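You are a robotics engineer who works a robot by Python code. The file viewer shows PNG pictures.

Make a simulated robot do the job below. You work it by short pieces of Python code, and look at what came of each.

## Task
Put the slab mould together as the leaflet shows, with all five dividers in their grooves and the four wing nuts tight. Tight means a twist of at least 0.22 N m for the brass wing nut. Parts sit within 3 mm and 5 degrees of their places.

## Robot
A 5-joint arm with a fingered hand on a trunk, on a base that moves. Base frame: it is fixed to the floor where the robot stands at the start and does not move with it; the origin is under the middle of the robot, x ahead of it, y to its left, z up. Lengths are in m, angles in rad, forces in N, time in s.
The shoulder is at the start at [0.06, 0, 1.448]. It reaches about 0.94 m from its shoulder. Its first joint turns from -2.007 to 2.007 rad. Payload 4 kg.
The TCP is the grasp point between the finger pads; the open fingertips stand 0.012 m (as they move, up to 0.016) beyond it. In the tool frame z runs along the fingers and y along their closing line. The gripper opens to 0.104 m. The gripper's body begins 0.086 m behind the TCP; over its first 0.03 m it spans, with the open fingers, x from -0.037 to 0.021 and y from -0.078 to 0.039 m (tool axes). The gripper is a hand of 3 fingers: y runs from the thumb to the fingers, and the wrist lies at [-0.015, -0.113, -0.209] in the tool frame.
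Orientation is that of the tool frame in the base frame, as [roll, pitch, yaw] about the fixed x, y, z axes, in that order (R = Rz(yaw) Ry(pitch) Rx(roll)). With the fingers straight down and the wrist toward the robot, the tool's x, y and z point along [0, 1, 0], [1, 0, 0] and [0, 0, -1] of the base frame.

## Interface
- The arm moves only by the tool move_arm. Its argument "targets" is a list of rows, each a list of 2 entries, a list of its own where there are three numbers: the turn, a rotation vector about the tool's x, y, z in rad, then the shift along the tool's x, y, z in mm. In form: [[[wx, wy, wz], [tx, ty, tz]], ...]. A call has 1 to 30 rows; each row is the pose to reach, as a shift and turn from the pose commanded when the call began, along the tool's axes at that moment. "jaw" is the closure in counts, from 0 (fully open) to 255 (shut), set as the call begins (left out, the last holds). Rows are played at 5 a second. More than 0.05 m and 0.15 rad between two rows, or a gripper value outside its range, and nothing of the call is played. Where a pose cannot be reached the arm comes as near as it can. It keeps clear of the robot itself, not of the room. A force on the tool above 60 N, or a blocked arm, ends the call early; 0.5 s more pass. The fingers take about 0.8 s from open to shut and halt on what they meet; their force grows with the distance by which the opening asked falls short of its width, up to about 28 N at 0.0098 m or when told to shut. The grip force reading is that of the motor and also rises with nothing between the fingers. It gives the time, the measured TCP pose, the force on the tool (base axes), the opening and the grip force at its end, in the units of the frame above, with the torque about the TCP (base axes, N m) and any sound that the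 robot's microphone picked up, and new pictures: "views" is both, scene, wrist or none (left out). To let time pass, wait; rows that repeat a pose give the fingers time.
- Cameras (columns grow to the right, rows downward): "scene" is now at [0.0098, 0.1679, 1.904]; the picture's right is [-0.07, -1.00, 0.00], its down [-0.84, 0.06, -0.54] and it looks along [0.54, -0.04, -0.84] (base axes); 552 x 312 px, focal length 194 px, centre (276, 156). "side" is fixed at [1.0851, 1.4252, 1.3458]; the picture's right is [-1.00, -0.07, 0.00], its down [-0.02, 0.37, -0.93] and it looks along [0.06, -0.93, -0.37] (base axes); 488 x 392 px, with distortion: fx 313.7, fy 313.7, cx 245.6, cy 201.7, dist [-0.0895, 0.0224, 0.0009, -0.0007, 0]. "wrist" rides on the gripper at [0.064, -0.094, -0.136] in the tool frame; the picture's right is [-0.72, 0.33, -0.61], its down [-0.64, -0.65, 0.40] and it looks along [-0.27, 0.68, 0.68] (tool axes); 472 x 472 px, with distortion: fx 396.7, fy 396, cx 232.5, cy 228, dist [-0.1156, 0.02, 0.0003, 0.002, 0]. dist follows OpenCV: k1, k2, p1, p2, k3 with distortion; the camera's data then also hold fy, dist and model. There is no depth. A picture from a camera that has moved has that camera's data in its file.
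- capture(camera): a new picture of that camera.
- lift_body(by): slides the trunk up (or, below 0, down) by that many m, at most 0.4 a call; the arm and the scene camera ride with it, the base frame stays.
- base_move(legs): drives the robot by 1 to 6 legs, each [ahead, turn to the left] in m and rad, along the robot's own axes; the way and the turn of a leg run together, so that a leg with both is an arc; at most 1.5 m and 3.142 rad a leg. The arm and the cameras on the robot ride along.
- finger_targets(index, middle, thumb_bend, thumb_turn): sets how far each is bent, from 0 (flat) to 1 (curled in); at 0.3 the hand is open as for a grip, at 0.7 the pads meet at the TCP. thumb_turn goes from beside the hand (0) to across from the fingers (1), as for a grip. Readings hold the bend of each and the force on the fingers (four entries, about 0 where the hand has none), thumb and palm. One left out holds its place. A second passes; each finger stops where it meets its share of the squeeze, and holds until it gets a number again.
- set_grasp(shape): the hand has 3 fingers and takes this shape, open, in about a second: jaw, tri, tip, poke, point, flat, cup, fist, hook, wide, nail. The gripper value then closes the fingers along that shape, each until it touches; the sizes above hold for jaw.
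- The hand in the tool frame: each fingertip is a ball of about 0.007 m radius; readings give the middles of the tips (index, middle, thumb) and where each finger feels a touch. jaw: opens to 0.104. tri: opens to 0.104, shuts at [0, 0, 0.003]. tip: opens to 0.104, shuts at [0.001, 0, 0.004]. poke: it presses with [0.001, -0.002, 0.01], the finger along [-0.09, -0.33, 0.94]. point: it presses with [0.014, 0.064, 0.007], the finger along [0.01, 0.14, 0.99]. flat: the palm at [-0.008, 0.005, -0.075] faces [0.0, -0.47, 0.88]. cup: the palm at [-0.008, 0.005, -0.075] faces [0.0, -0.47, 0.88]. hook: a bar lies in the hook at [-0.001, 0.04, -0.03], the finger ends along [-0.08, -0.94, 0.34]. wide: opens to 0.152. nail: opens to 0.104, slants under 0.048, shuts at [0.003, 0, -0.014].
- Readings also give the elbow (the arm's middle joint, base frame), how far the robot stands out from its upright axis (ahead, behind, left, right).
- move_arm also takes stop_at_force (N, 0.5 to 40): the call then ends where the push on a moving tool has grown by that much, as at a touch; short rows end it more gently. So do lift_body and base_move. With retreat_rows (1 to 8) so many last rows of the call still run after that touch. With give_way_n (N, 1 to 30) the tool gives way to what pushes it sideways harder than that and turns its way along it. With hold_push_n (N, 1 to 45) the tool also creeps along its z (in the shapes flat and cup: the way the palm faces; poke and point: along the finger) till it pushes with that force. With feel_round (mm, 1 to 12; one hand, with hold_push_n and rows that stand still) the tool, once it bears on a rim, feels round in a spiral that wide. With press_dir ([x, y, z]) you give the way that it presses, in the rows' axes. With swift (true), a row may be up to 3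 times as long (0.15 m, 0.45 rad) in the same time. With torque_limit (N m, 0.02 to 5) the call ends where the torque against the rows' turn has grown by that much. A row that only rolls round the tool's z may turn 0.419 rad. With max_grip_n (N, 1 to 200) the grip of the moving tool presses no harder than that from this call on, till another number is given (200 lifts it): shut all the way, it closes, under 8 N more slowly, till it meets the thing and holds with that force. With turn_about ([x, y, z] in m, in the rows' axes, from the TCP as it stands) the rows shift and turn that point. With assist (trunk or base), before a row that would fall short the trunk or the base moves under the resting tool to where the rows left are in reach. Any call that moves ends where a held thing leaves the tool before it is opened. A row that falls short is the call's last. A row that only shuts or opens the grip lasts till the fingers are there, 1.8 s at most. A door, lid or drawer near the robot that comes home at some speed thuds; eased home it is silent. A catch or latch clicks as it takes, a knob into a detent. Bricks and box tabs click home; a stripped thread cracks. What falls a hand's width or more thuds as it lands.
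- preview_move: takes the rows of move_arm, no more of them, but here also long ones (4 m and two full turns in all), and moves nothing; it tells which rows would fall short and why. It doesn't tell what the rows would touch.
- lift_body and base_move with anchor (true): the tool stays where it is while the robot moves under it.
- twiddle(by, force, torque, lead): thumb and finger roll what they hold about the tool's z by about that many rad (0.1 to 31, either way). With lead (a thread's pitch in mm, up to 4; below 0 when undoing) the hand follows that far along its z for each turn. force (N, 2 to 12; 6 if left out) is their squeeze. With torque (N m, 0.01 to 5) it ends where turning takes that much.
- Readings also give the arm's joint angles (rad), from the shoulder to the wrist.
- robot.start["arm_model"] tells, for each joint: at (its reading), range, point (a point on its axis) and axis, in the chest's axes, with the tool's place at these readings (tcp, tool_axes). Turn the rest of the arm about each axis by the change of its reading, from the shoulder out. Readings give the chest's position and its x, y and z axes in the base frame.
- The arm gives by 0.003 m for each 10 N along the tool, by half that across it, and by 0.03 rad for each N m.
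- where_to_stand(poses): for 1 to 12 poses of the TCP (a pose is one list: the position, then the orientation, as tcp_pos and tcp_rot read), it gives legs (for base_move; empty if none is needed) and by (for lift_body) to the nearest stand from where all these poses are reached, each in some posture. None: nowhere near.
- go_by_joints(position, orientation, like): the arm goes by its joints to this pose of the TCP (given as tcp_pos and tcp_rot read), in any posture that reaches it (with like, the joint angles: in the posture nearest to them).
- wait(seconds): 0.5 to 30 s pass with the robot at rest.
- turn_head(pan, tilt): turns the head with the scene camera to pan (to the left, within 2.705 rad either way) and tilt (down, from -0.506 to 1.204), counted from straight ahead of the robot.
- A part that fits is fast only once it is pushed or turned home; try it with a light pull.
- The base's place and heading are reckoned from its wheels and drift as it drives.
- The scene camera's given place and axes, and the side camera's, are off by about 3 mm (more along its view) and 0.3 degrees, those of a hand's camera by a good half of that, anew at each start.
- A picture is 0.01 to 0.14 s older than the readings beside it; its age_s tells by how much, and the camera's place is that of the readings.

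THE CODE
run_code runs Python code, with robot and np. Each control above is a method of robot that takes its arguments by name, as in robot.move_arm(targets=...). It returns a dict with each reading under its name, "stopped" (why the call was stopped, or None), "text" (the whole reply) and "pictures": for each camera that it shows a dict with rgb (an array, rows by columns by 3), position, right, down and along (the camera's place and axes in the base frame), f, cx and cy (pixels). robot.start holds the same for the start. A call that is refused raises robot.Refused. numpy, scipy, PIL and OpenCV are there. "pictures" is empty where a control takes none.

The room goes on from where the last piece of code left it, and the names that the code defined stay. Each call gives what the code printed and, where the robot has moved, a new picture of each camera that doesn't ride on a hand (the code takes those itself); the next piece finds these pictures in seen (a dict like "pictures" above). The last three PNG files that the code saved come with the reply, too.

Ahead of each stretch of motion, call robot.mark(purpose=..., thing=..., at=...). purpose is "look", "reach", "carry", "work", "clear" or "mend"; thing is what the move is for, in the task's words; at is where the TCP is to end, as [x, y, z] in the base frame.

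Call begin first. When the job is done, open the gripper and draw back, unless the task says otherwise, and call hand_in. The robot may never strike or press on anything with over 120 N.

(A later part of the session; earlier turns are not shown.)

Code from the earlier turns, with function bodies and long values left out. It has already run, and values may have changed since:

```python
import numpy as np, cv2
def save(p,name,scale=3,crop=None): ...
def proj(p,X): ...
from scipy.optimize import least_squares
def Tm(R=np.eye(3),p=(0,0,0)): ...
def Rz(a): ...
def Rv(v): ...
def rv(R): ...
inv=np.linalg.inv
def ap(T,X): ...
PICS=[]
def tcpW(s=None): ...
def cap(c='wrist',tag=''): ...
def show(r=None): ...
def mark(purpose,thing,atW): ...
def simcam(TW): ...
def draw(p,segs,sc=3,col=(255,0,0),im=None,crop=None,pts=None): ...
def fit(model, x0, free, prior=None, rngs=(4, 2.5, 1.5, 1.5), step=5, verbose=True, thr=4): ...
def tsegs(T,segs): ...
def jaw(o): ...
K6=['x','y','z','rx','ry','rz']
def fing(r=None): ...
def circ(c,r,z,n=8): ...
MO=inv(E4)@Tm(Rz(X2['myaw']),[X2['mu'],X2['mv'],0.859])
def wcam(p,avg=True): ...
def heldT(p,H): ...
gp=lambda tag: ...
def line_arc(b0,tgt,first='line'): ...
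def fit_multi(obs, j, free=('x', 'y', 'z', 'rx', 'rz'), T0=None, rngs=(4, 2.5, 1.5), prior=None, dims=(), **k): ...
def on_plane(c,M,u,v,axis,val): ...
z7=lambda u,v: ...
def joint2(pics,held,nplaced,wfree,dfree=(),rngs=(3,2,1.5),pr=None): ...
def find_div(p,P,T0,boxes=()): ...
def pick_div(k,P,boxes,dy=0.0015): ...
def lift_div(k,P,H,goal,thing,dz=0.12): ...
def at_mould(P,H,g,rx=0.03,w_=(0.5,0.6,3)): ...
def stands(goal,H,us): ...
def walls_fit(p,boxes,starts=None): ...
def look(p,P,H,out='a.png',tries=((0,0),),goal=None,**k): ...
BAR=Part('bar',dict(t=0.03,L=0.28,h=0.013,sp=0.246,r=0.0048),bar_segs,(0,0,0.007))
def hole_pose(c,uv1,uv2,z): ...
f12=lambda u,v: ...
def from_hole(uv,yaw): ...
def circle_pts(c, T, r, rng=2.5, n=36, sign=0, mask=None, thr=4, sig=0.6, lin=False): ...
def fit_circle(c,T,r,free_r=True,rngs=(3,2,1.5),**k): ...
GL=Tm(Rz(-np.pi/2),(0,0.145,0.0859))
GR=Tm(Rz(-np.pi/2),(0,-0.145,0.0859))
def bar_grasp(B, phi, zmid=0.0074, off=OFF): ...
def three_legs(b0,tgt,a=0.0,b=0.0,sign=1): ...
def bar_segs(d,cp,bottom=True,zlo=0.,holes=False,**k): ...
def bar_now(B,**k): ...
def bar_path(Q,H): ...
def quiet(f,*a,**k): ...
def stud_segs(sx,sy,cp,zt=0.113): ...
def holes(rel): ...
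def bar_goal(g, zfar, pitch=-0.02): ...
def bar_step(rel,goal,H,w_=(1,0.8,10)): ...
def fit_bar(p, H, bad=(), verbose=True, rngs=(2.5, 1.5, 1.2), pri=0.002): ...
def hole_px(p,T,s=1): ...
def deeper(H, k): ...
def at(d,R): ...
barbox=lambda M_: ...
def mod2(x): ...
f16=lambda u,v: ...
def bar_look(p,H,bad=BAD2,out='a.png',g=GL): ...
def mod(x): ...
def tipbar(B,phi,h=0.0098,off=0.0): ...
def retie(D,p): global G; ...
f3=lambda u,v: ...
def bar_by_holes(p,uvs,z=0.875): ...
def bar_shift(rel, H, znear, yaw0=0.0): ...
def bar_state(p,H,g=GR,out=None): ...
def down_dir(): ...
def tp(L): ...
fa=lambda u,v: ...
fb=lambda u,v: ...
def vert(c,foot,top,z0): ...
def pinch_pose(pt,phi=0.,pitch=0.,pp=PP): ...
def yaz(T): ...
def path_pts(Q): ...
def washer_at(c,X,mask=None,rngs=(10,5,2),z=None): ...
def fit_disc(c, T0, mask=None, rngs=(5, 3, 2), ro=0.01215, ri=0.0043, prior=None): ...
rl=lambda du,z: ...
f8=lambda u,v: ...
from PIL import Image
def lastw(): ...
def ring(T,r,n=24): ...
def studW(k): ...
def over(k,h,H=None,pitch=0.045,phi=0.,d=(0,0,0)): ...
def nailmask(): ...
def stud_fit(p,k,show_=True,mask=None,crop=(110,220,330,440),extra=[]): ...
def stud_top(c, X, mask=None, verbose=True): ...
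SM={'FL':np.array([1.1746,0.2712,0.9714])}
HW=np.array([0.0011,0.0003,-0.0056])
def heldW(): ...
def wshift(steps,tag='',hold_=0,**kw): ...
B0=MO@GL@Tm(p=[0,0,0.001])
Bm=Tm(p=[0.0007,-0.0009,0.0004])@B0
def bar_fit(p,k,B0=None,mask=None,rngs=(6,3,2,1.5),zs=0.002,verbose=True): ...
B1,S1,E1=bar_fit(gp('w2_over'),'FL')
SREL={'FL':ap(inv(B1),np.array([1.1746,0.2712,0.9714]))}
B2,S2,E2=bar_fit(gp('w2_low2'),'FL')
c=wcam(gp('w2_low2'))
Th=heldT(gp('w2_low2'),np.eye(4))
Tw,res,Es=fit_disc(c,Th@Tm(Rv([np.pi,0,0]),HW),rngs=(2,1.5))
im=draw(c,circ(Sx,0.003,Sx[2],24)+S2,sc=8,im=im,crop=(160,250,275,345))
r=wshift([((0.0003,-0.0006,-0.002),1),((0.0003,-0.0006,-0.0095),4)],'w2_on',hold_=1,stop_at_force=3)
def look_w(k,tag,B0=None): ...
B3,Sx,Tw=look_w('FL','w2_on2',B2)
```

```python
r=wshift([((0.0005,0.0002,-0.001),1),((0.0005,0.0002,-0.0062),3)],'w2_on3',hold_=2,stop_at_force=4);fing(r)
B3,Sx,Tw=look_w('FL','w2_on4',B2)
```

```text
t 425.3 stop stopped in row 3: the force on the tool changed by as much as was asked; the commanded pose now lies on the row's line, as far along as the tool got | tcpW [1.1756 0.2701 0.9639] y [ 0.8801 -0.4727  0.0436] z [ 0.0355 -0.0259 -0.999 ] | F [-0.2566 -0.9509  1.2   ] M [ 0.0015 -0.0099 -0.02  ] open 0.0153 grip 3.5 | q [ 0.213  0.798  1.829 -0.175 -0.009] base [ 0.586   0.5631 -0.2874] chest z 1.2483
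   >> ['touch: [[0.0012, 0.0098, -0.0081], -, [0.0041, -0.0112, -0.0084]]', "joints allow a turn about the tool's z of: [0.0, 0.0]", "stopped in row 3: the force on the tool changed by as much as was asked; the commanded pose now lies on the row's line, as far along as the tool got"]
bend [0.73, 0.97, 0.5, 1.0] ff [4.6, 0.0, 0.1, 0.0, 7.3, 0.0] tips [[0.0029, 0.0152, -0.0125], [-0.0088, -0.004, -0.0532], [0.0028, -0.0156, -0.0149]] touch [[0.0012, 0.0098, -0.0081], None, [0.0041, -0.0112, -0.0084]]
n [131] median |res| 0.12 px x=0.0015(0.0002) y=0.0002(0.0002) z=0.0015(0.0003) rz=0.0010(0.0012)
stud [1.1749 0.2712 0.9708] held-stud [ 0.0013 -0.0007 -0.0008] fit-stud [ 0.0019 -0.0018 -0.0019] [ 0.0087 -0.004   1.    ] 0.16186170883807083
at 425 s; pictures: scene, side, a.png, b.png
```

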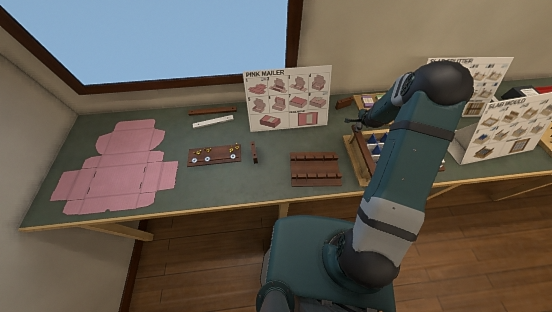

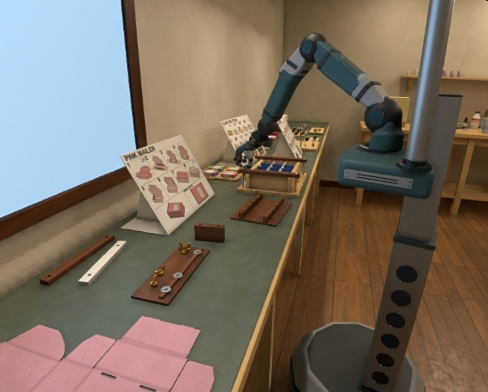

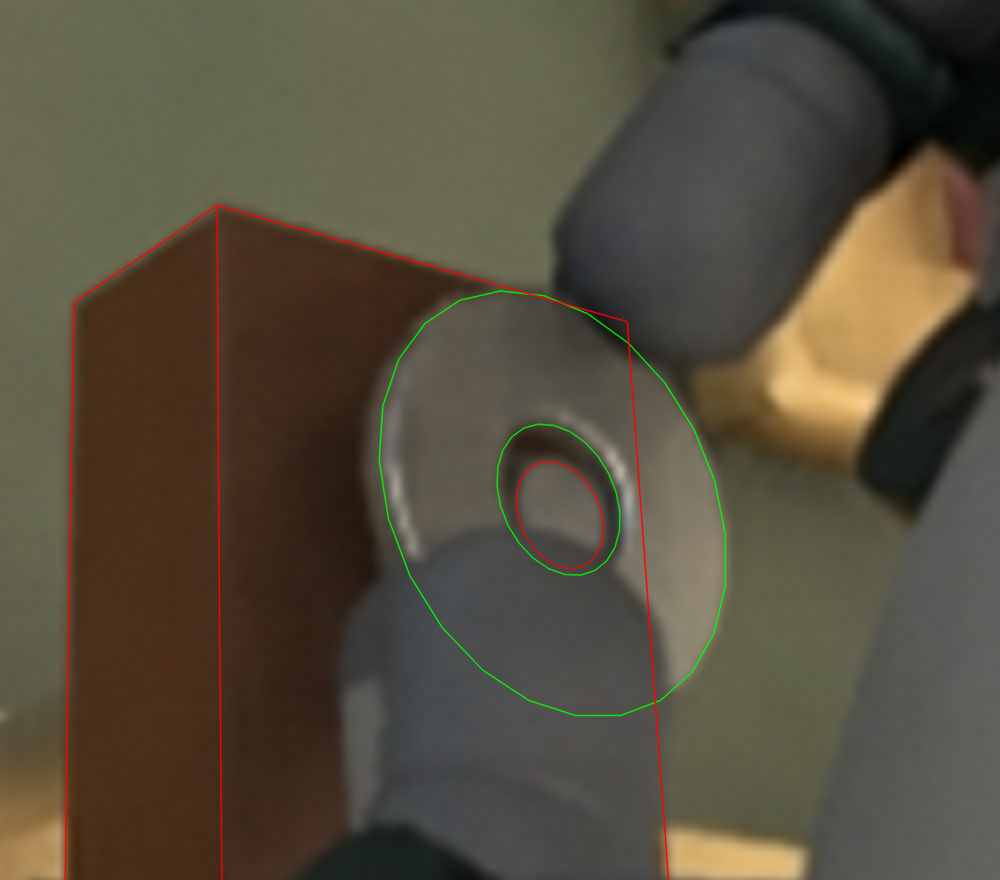

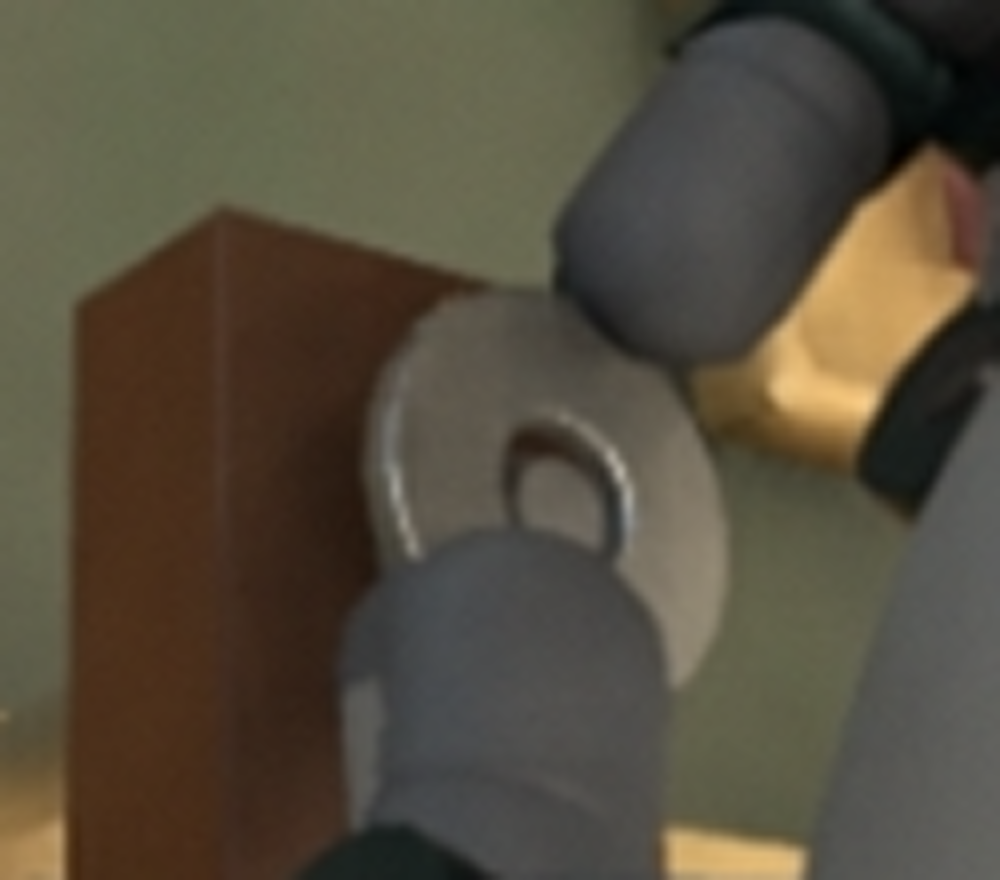

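```python
r=wshift([((-0.0004,-0.0011,0.0),2),((-0.0004,-0.0011,-0.0075),4)],'w2_on5',hold_=2,stop_at_force=4);fing(r)
HW=np.array([0.0021,-0.0012,-0.0077])
B3,Sx,Tw=look_w('FL','w2_on6',B2)
```

```text
t 427.4 stop None | tcpW [1.1738 0.268  0.9587] y [ 0.8807 -0.4718  0.0426] z [ 0.0337 -0.0272 -0.9991] | F [ 2.297  -0.4516  0.9   ] M [-0.0046  0.0296 -0.01  ] open 0.0153 grip 4.8 | q [ 0.215  0.813  1.826 -0.188 -0.01 ] base [ 0.586   0.5631 -0.2874] chest z 1.2484
   >> ['mean force: [2.17, -1.42, 0.74]', 'touch: [[0.0001, 0.0106, -0.008], -, [0.0019, -0.0127, -0.01]]', "joints allow a turn about the tool's z of: [0.0, 0.0]"]
bend [0.73, 0.97, 0.5, 1.0] ff [6.0, 0.0, 0.1, 0.0, 6.2, 0.0] tips [[0.0029, 0.0152, -0.0125], [-0.0086, -0.0038, -0.0547], [0.0023, -0.0162, -0.0139]] touch [[0.0001, 0.0106, -0.008], None, [0.0019, -0.0127, -0.01]]
n [142] median |res| 0.16 px x=0.0005(0.0002) y=0.0002(0.0002) z=0.0021(0.0003) rz=0.0013(0.0011)
stud [1.1739 0.2712 0.9713] held-stud [ 0.      0.0002 -0.0059] fit-stud [ 0.0004 -0.0011 -0.0074] [-0.0338 -0.0126  0.9992] 0.1018961221929092
at 427 s; pictures: scene, side, a.png, b.png
```

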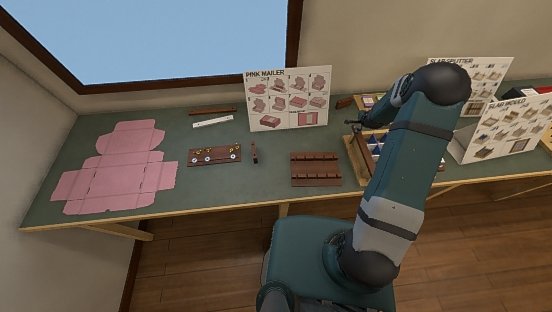

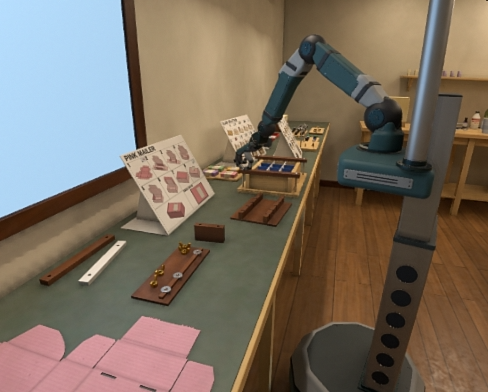

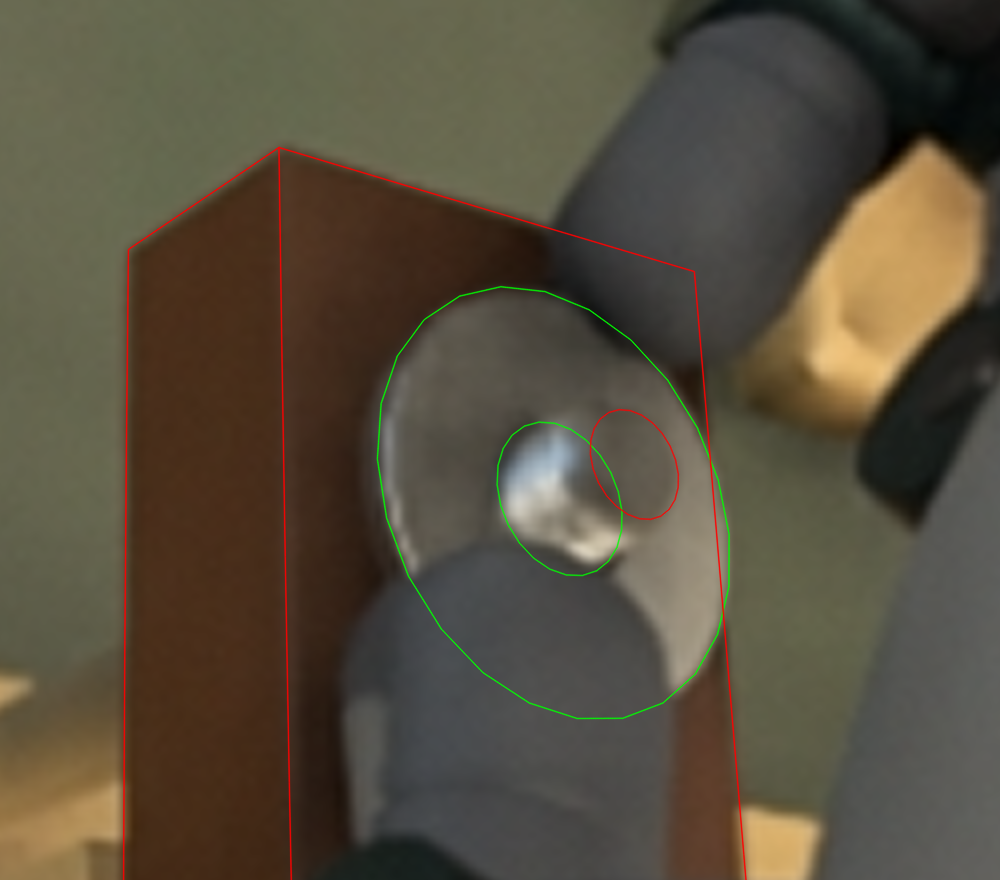

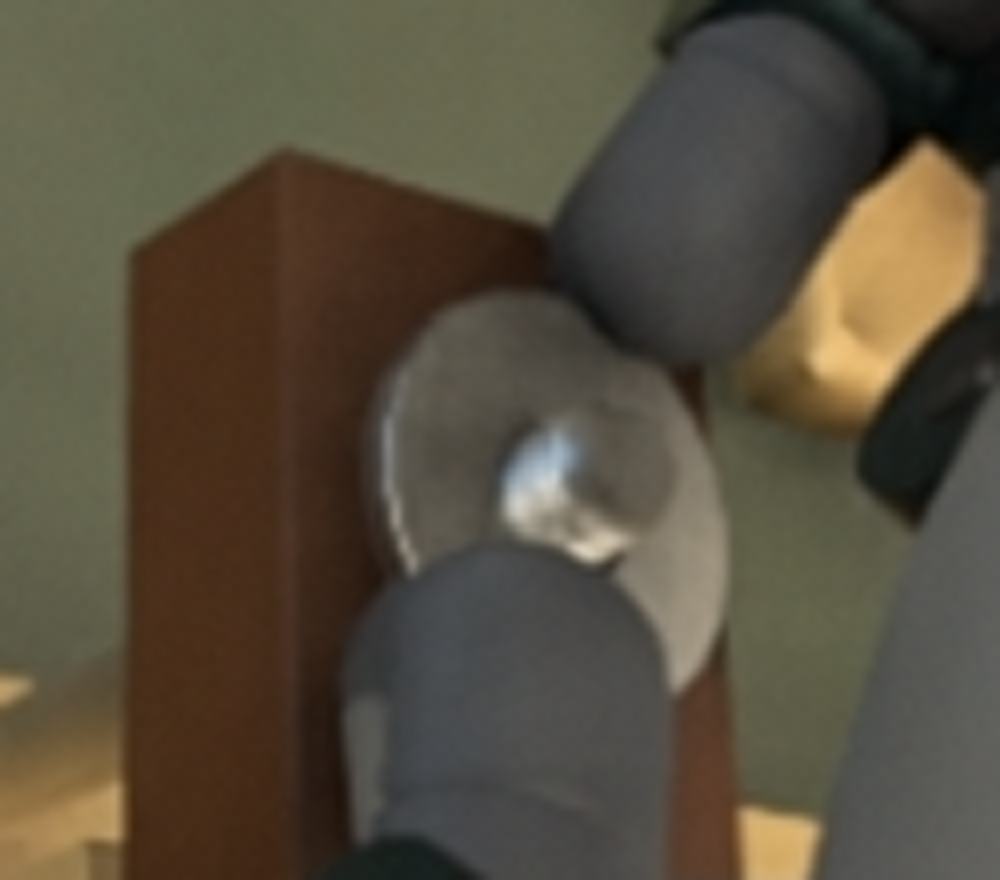

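```python
r=wshift([((0.0010,-0.0006,-0.0005),1),((0.0010,-0.0006,-0.003),2)],'w2_on7',hold_=3,stop_at_force=5);fing(r)
B3,Sx,Tw=look_w('FL','w2_on8',B2)
```

```text
t 429.0 stop stopped in row 5: the force on the tool changed by as much as was asked; the commanded pose now lies on the row's line, as far along as the tool got | tcpW [1.1743 0.2686 0.9573] y [ 0.8801 -0.4728  0.0436] z [ 0.036 -0.025 -0.999] | F [ 1.1331 -0.127   0.9   ] M [-0.0077  0.0494  0.03  ] open 0.0152 grip 5.2 | q [ 0.216  0.817  1.822 -0.187 -0.012] base [ 0.586   0.5631 -0.2874] chest z 1.2483
   >> ['mean force: [0.81, 1.19, 4.49]', 'touch: [[0.0008, 0.0103, -0.0086], -, [0.0017, -0.0137, -0.0095]]', "joints allow a turn about the tool's z of: [0.0, 0.0]", "stopped in row 5: the force on the tool changed by as much as was asked; the commanded pose now lies on the row's line, as far along as the tool got"]
bend [0.73, 0.99, 0.5, 1.0] ff [5.8, 0.1, 0.0, 0.0, 11.0, 0.0] tips [[0.0029, 0.0152, -0.0125], [-0.0088, -0.0026, -0.0559], [0.0024, -0.0158, -0.0149]] touch [[0.0008, 0.0103, -0.0086], None, [0.0017, -0.0137, -0.0095]]
n [137] median |res| 0.15 px x=0.0003(0.0002) y=-0.0002(0.0002) z=0.0020(0.0002) rz=0.0001(0.0010)
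stud [1.1737 0.2708 0.9712] held-stud [-0.0004 -0.0003 -0.0069] fit-stud [-0.0001 -0.0012 -0.008 ] [-0.0185 -0.0335  0.9992] 0.14426975066392927
at 429 s; pictures: scene, side, a.png, b.png
```

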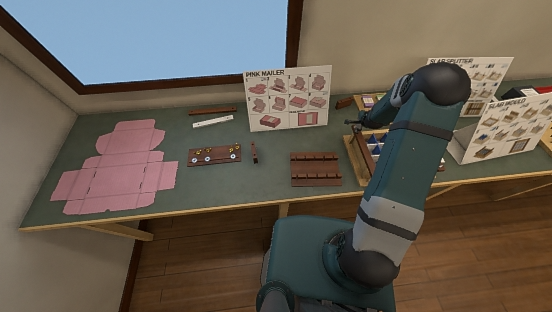

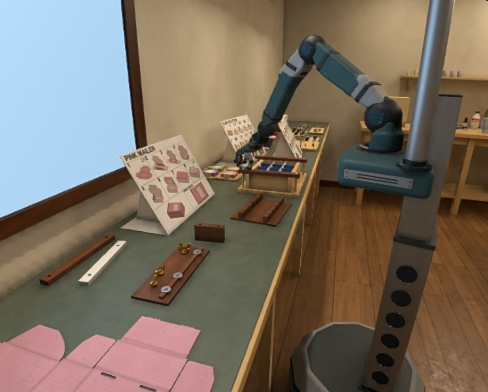

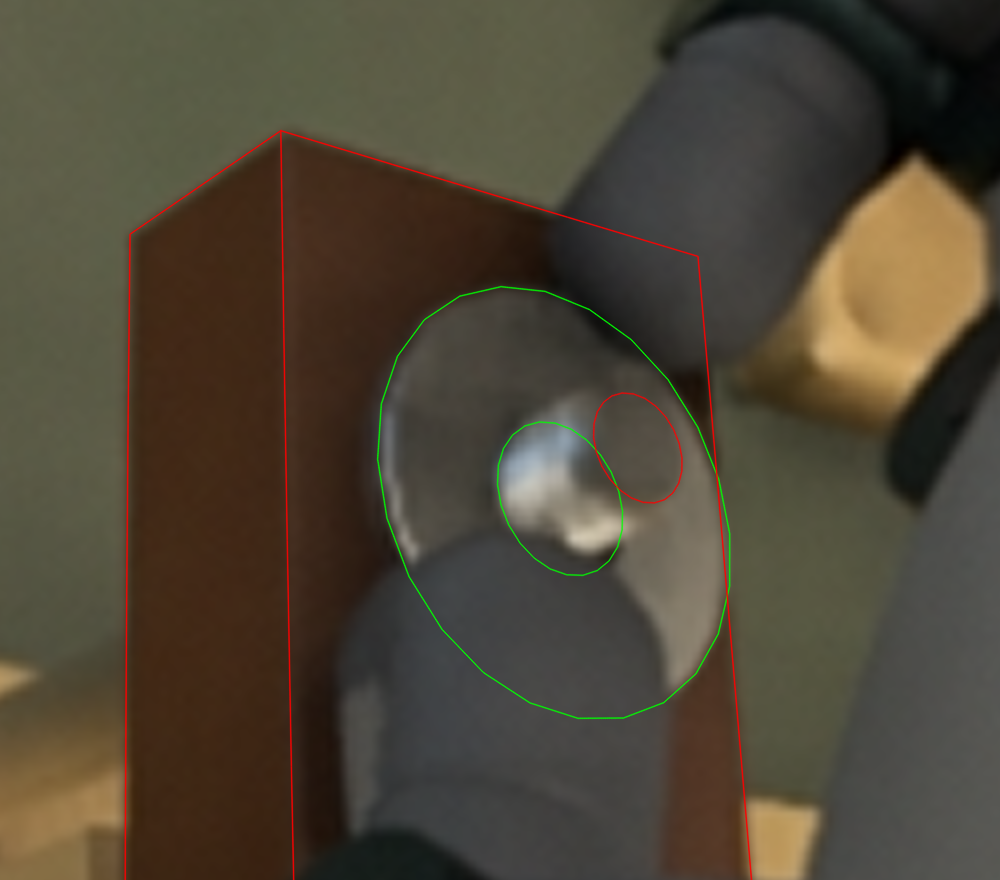

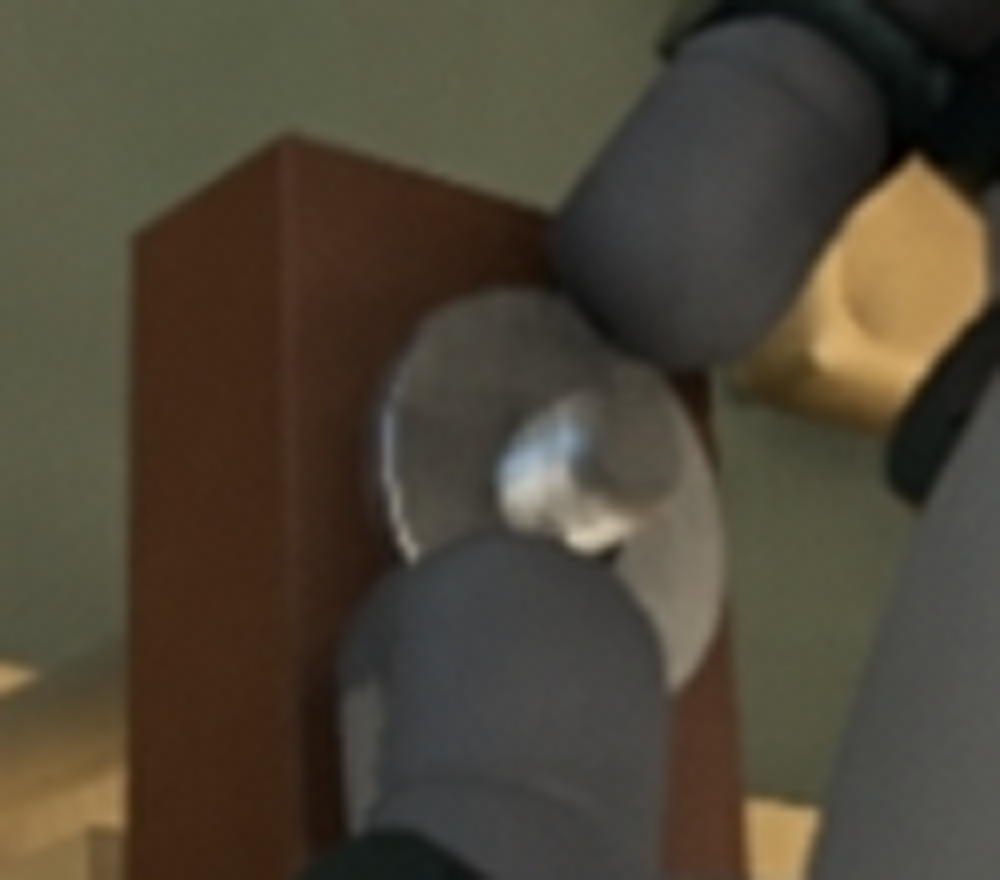

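```python
mark('clear','washer',tcpW()[:3,3]+[0,0,0.035])
r=wshift([((0,0,0.0),3),((0,0,0.004),1),((0,0,0.015),1),((0,0,0.028),1),((0,0,0.034),1)],'w2_off',hold_=0,jaw=jaw(0.027));fing(r)
p=cap('wrist','w2_off2');c=wcam(p)
B,S2,E2=bar_fit(p,'FL',B2);Sx=ap(B,SREL['FL'])
X,E,uv=stud_top(c,Sx)
Tw,res,Es=fit_disc(c,Tm(p=Sx-[0,0,0.008]),rngs=(3,2,1.5));print(Tw[:3,3]-X,Tw[:3,2],res)
u0=proj(c,Sx)[0].astype(int);cr=(u0[0]-50,u0[1]-45,u0[0]+40,u0[1]+45)
im=draw(c,ring(Tm(p=X-[0,0,0.008]),0.012)+ring(Tm(p=X-[0,0,0.010]),0.012)+circ(X,0.003,X[2],24),sc=10,crop=cr);Image.fromarray(im).save('a.png');save(c,'b.png',10,crop=cr)
```

```text
t 431.4 stop None | tcpW [1.1754 0.2686 0.9893] y [ 0.8786 -0.4753  0.0466] z [ 0.0386 -0.0266 -0.9989] | F [ 0.6082 -0.0064 -0.3   ] M [-0.0167 -0.0228  0.01  ] open 0.0268 grip 0.0 | q [ 0.216  0.738  1.841 -0.129 -0.012] base [ 0.586   0.5631 -0.2874] chest z 1.2484
   >> ["joints allow a turn about the tool's z of: [0.0, 0.0]"]
bend [0.71, 0.93, 0.5, 1.0] ff [0.0, 0.0, 0.1, 0.0, 0.1, 0.0] tips [[0.0018, 0.0211, -0.0135], [-0.009, -0.0036, -0.048], [0.0015, -0.0209, -0.0148]] touch None
n [161] median |res| 0.11 px x=0.0018(0.0002) y=0.0012(0.0002) z=0.0024(0.0003) rz=-0.0019(0.0010)
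stud [1.1758 0.2692 0.9717] n 19 res 0.30 grow -0.03
[ 0.0003  0.0006 -0.0106] [-0.0134  0.0052  0.9999] 0.08730067375619516
at 431 s; pictures: scene, side, a.png, b.png
```

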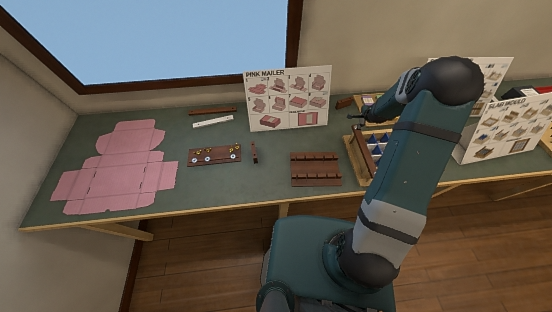

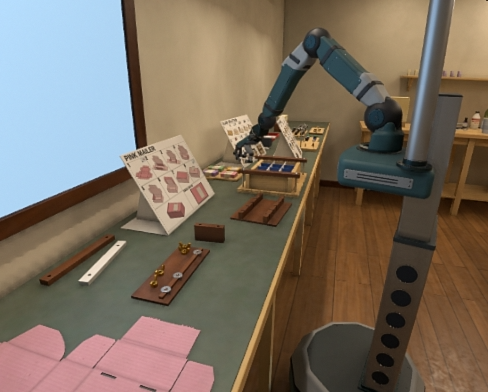

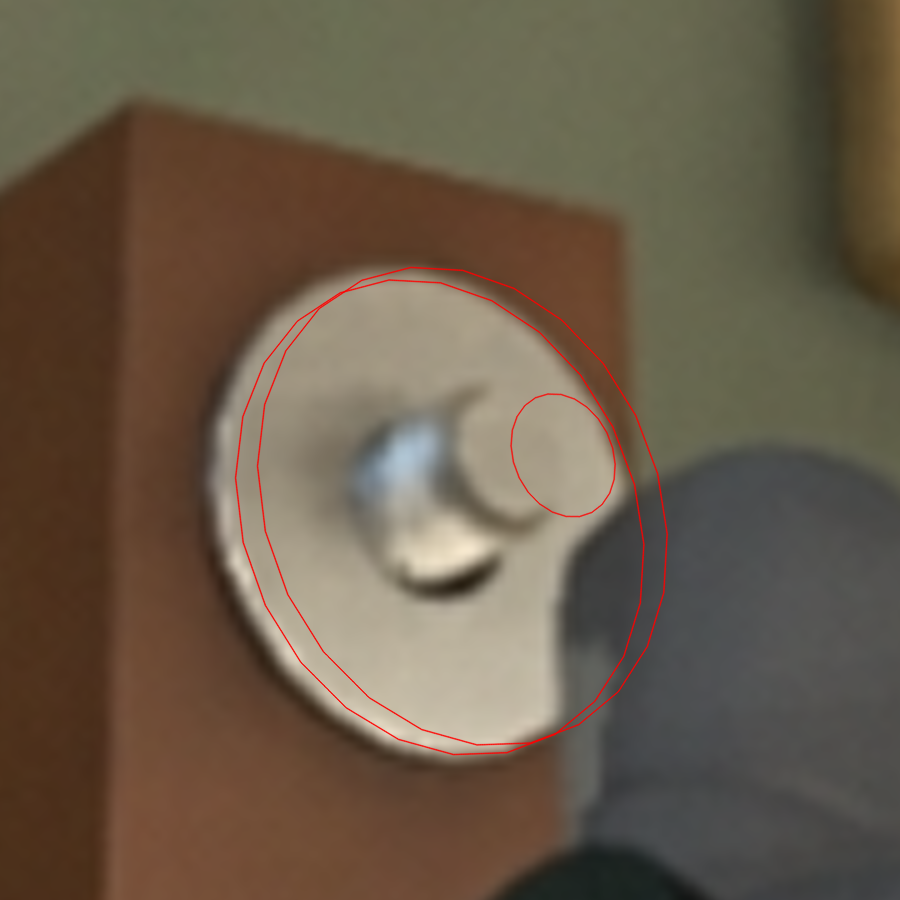

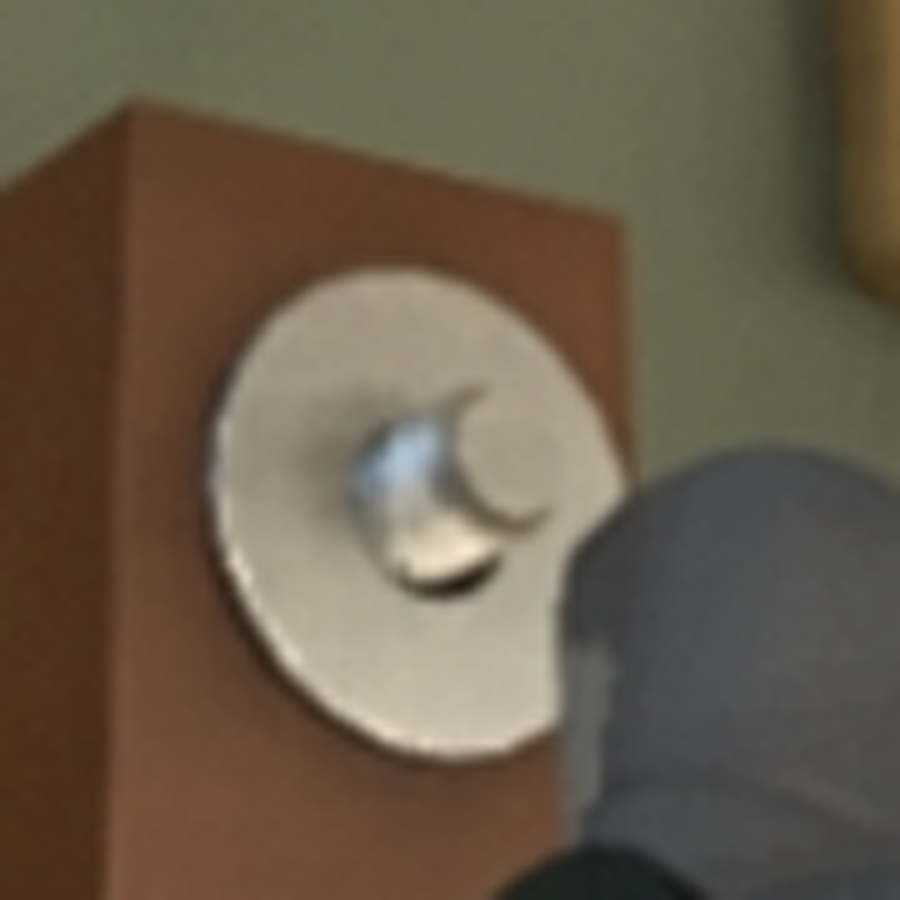

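```python
HW=np.array([0.0023,-0.0016,-0.0082])
print(Tw[:3,3]-Sx)
for p in PICS[195:]:
    if p['cam']=='wrist': print(p['id'],p['tag'],tcpW(p['st'])[:3,3],p['st']['shape'],p['st']['opening'],p.get('age_s'))
c=wcam(gp('w2_hover'));save(c,'a.png',8,crop=(185,70,290,230))
ct=simcam(np.eye(4))
for nm,uv in dict(tip=(254,258),dip=(266,234),pip=(296,189),ttip=(220,331),tip_=(222,380)).items():
    print(nm,on_plane(ct,Tm(p=[0.003,0,0]),uv[0],uv[1],0,0)+[0.003,0,0])
```

```text
[ 0.0009 -0.0024 -0.0106]
195 bar2 sweep [ 1.043  -0.0137  0.968 ] tip 0.0257 0.126
196 bar2 sweep2 [ 1.0437 -0.0155  0.9582] tip 0.0257 0.107
197 bar2 sweep2 [ 1.0437 -0.0155  0.9582] tip 0.0257 0.107
198 bar2 clear [ 1.0437 -0.0157  1.0338] tip 0.0427 0.104
199 w2 hover [1.1517 0.9445 0.9099] tip 0.0332 0.132
200 w2 hover [1.1517 0.9445 0.9099] tip 0.0332 0.132
201 w2 down [1.1493 0.9414 0.8792] tip 0.0335 0.107
202 w2 grip [1.1503 0.9413 0.8792] tip 0.0167 0.114
203 w2 grip [1.1503 0.9413 0.8792] tip 0.0167 0.114
205 w2 index back [1.1486 0.9408 0.8788] fingers 0.0146 0.136
207 w2 let go [1.1453 0.9463 0.9297] tip 0.0381 0.113
208 nail open [1.1455 0.9466 0.9293] nail 0.0906 0.119
209 nail hover [1.1456 0.9527 0.9064] nail 0.0351 0.111
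210 nail hover [1.1456 0.9527 0.9064] nail 0.0351 0.111
212 w2 nail low [1.1466 0.953  0.8748] nail 0.0277 0.134
213 w2 nail low [1.1466 0.953  0.8748] nail 0.0277 0.134
214 w2_hover [1.1466 0.953  0.8748] nail 0.0277 0.134
215 w2_down [1.1473 0.9516 0.8662] nail 0.0277 0.109
216 w2_grip [1.1467 0.9532 0.8649] nail 0.0191 0.118
217 w2_grip2 [1.1466 0.9532 0.8649] nail 0.0183 0.132
218 w2_lift [1.1469 0.9533 0.878 ] nail 0.0165 0.128
219 w2_over [1.1769 0.2707 0.9958] nail 0.0154 0.135
220 w2_low [1.1726 0.2706 0.968 ] nail 0.0152 0.124
221 w2_low2 [1.1726 0.2706 0.968 ] nail 0.0152 0.124
222 w2_on [1.1725 0.2692 0.9659] nail 0.0152 0.106
223 w2_on2 [1.1725 0.2692 0.9659] nail 0.0152 0.106
224 w2_on3 [1.1756 0.2701 0.9639] nail 0.0153 0.135
225 w2_on4 [1.1756 0.2701 0.9639] nail 0.0153 0.135
226 w2_on5 [1.1738 0.268  0.9587] nail 0.0153 0.112
227 w2_on6 [1.1738 0.268  0.9587] nail 0.0153 0.112
228 w2_on7 [1.1743 0.2686 0.9573] nail 0.0152 0.106
229 w2_on8 [1.1743 0.2686 0.9573] nail 0.0152 0.106
230 w2_off [1.1754 0.2686 0.9893] nail 0.0268 0.135
231 w2_off2 [1.1754 0.2686 0.9893] nail 0.0268 0.135
tip [ 0.003   0.0173 -0.0165]
dip [ 0.003   0.0322 -0.0184]
pip [ 0.003   0.059  -0.0297]
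ttip [ 0.003  -0.0213 -0.0137]
tip_ [ 0.003  -0.0446 -0.0284]
at 431 s; pictures: a.png
```

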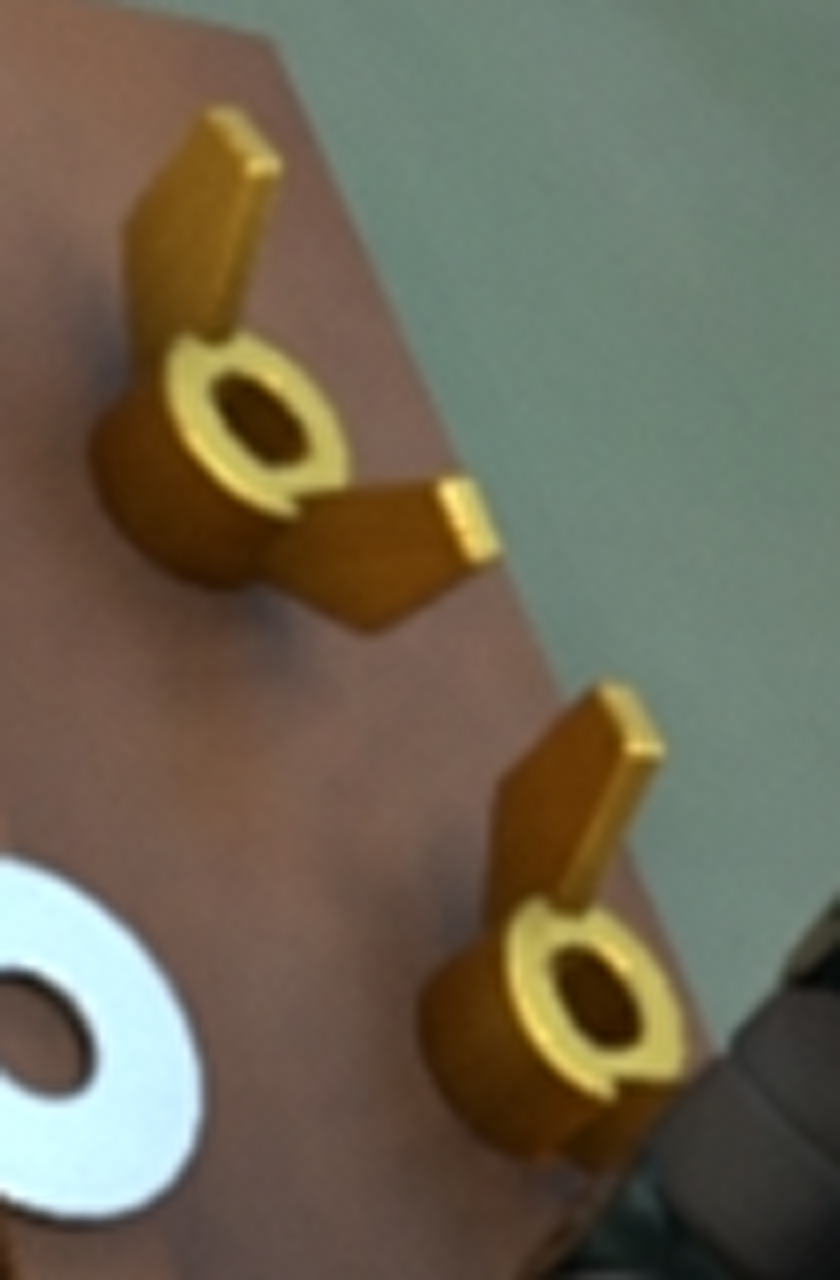

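```python
c=wcam(gp('w2_hover'));px=lambda x,y:np.array([185+(x+.5)/8-.5,70+(y+.5)/8-.5])
ZT=0.8674
def nutT(x,y,a,z=ZT): return Tm(Rz(a),[x,y,z])
def nut_segs(d,cp=None):
    S=[];t=d['t']/2
    for s in(-1,1):
        poly=[(d['r0'],d['z0']),(d['R1'],d['z1']),(d['R2'],d['H']),(d['R3'],d['H']),(d['r4'],d['h'])]
        for yy in(-t,t):
            for a,b in zip(poly[:-1],poly[1:]): S.append((np.array([s*a[0],yy,a[1]]),np.array([s*b[0],yy,b[1]])))
        for a in poly[2:4]: S.append((np.array([s*a[0],-t,a[1]]),np.array([s*a[0],t,a[1]])))
    return S+circ((0,0),d['rt'],d['h'],16)+circ((0,0),0.004,d['h'],12)+circ((0,0),d['rb'],0,16)
# picks: wing along local x; camera sees the side y=+t (nut yaw ~ +90 deg => local y = -u)
picks={0:[('hub',(262,420)),((1,'R3','H',0),(262,168)),((1,'R2','H',0),(222,110)),((-1,'R3','H',0),(456,482)),((-1,'R2','H',0),(484,558)),((1,'R1','z1',1),(125,235)),((-1,'R1','z1',1),(372,634)),((-1,'r0','z0',1),(255,562)),((-1,'r4','h',1),(300,498)),((-1,'R3','H',1),(438,482)),((-1,'R3','H',-1),(474,480))],
       1:[('hub',(597,997)),((1,'R3','H',0),(645,752)),((1,'R2','H',0),(613,686)),((1,'R1','z1',1),(500,785)),((1,'r4','h',0),(570,910))]}
rim={0:dict(rt=[(167,385),(200,462),(280,513),(350,470),(320,385),(255,335)],rb=[(90,455),(115,530),(165,575),(215,592)]),1:dict(rt=[(508,950),(535,1040),(600,1097),(685,1040),(655,950)],rb=[(420,1020),(440,1095),(490,1148),(535,1163)])}
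keys=['t','r0','z0','R1','z1','R2','H','R3','r4','h','rt','rb']
def f(x):
    d=dict(zip(keys,x[6:]));r=[]
    for n in(0,1):
        T=nutT(*x[3*n:3*n+3])
        for k,uv in picks[n]:
            P=[0,0,d['h']] if k=='hub' else [k[0]*d[k[1]],k[3]*d['t']/2,d[k[2]]]
            r+=list(proj(c,ap(T,P))[0]-px(*uv))
        for k,z in(('rt',d['h']),('rb',0)):
            for uv in rim[n][k]: r.append((np.linalg.norm(on_plane(c,T@Tm(p=[0,0,z]),*px(*uv),2,0)[:2])-d[k])*1600)
    return np.array(r)
o=least_squares(f,[1.187,1.052,1.57,1.20,1.003,1.57,.0035,.008,.003,.0195,.010,.018,.021,.013,.006,.01,.0075,.008],x_scale=1e-3)
ND=dict(zip(keys,o.x[6:]));print({k:round(v,4) for k,v in ND.items()},o.x[:6],np.abs(o.fun).max(),np.abs(o.fun).mean())
NUT={1:o.x[:3],2:o.x[3:6]}
ims=[]
for pid in(214,209,207):
    cc=wcam(PICS[pid]);u0=proj(cc,np.array([1.193,1.027,0.875]))[0].astype(int);cr=(max(0,u0[0]-50),max(0,u0[1]-80),max(0,u0[0]-50)+100,max(0,u0[1]-80)+160)
    ims.append(draw(cc,tsegs(nutT(*NUT[1]),nut_segs(ND))+tsegs(nutT(*NUT[2]),nut_segs(ND)),sc=5,crop=cr))
Image.fromarray(np.concatenate(ims,1)).save('a.png')
```

```text
{'t': np.float64(0.0029), 'r0': np.float64(0.008), 'z0': np.float64(0.0047), 'R1': np.float64(0.0175), 'z1': np.float64(0.01), 'R2': np.float64(0.0188), 'H': np.float64(0.0217), 'R3': np.float64(0.0133), 'r4': np.float64(0.0068), 'h': np.float64(0.0106), 'rt': np.float64(0.0086), 'rb': np.float64(0.0076)} [1.1915 1.0503 1.7634 1.1997 1.0025 1.4652] 1.2551438925719651 0.33555420914665823
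at 431 s; pictures: a.png
```

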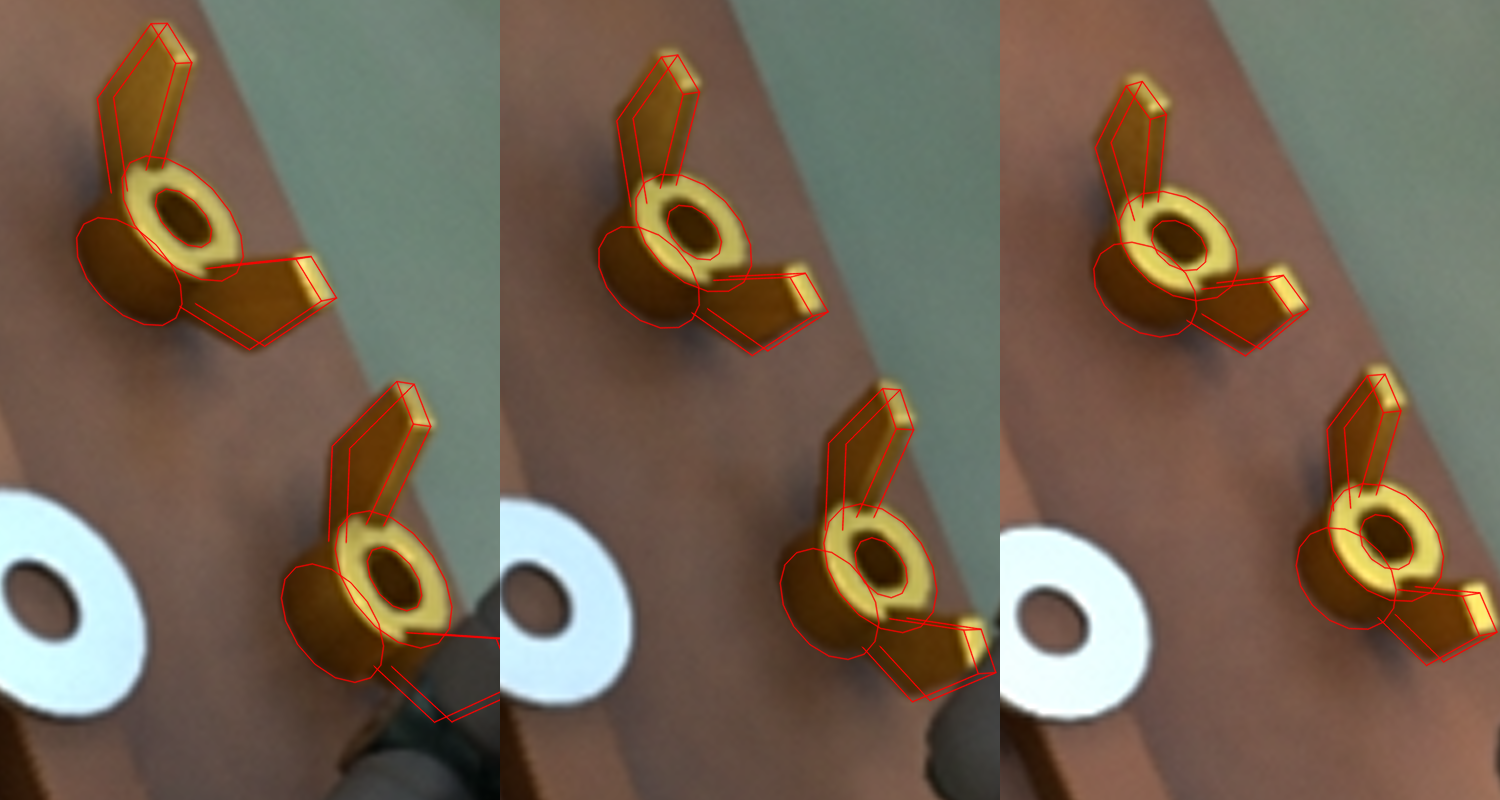

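```python
ND.update(rt=0.008,rb=0.008,t=0.003)
ims=[]
for pid in(214,215,218,209,207,208,199):
    cc=wcam(PICS[pid]);print(pid,proj(cc,np.array([[1.19,0.887,0.878],[1.2,0.858,0.878],[1.148,0.879,0.875]])))
cc=wcam(PICS[214]);save(cc,'a.png',8,crop=(260,380,420,472))
save(cc,'b.png',5,crop=(170,140,400,430))
cc=wcam(PICS[208]);save(cc,'c.png',2)
```

```text
214 [[339.0673 402.3174]
 [372.0832 447.2783]
 [291.8441 463.9397]]
215 [[351.8903 399.325 ]
 [385.4424 445.5549]
 [305.3594 462.8934]]
218 [[335.2953 404.526 ]
 [368.1683 449.1574]
 [287.8045 465.8038]]
209 [[294.4402 407.8561]
 [324.9681 448.6653]
 [244.8642 461.9899]]
207 [[274.3305 391.0879]
 [306.9962 425.2284]
 [229.9424 444.7888]]
208 [[274.7686 391.7281]
 [307.4841 425.912 ]
 [230.3222 445.613 ]]
199 [[287.7094 388.5928]
 [322.4123 425.3693]
 [240.8414 447.1401]]
at 431 s; pictures: a.png, b.png, c.png
```

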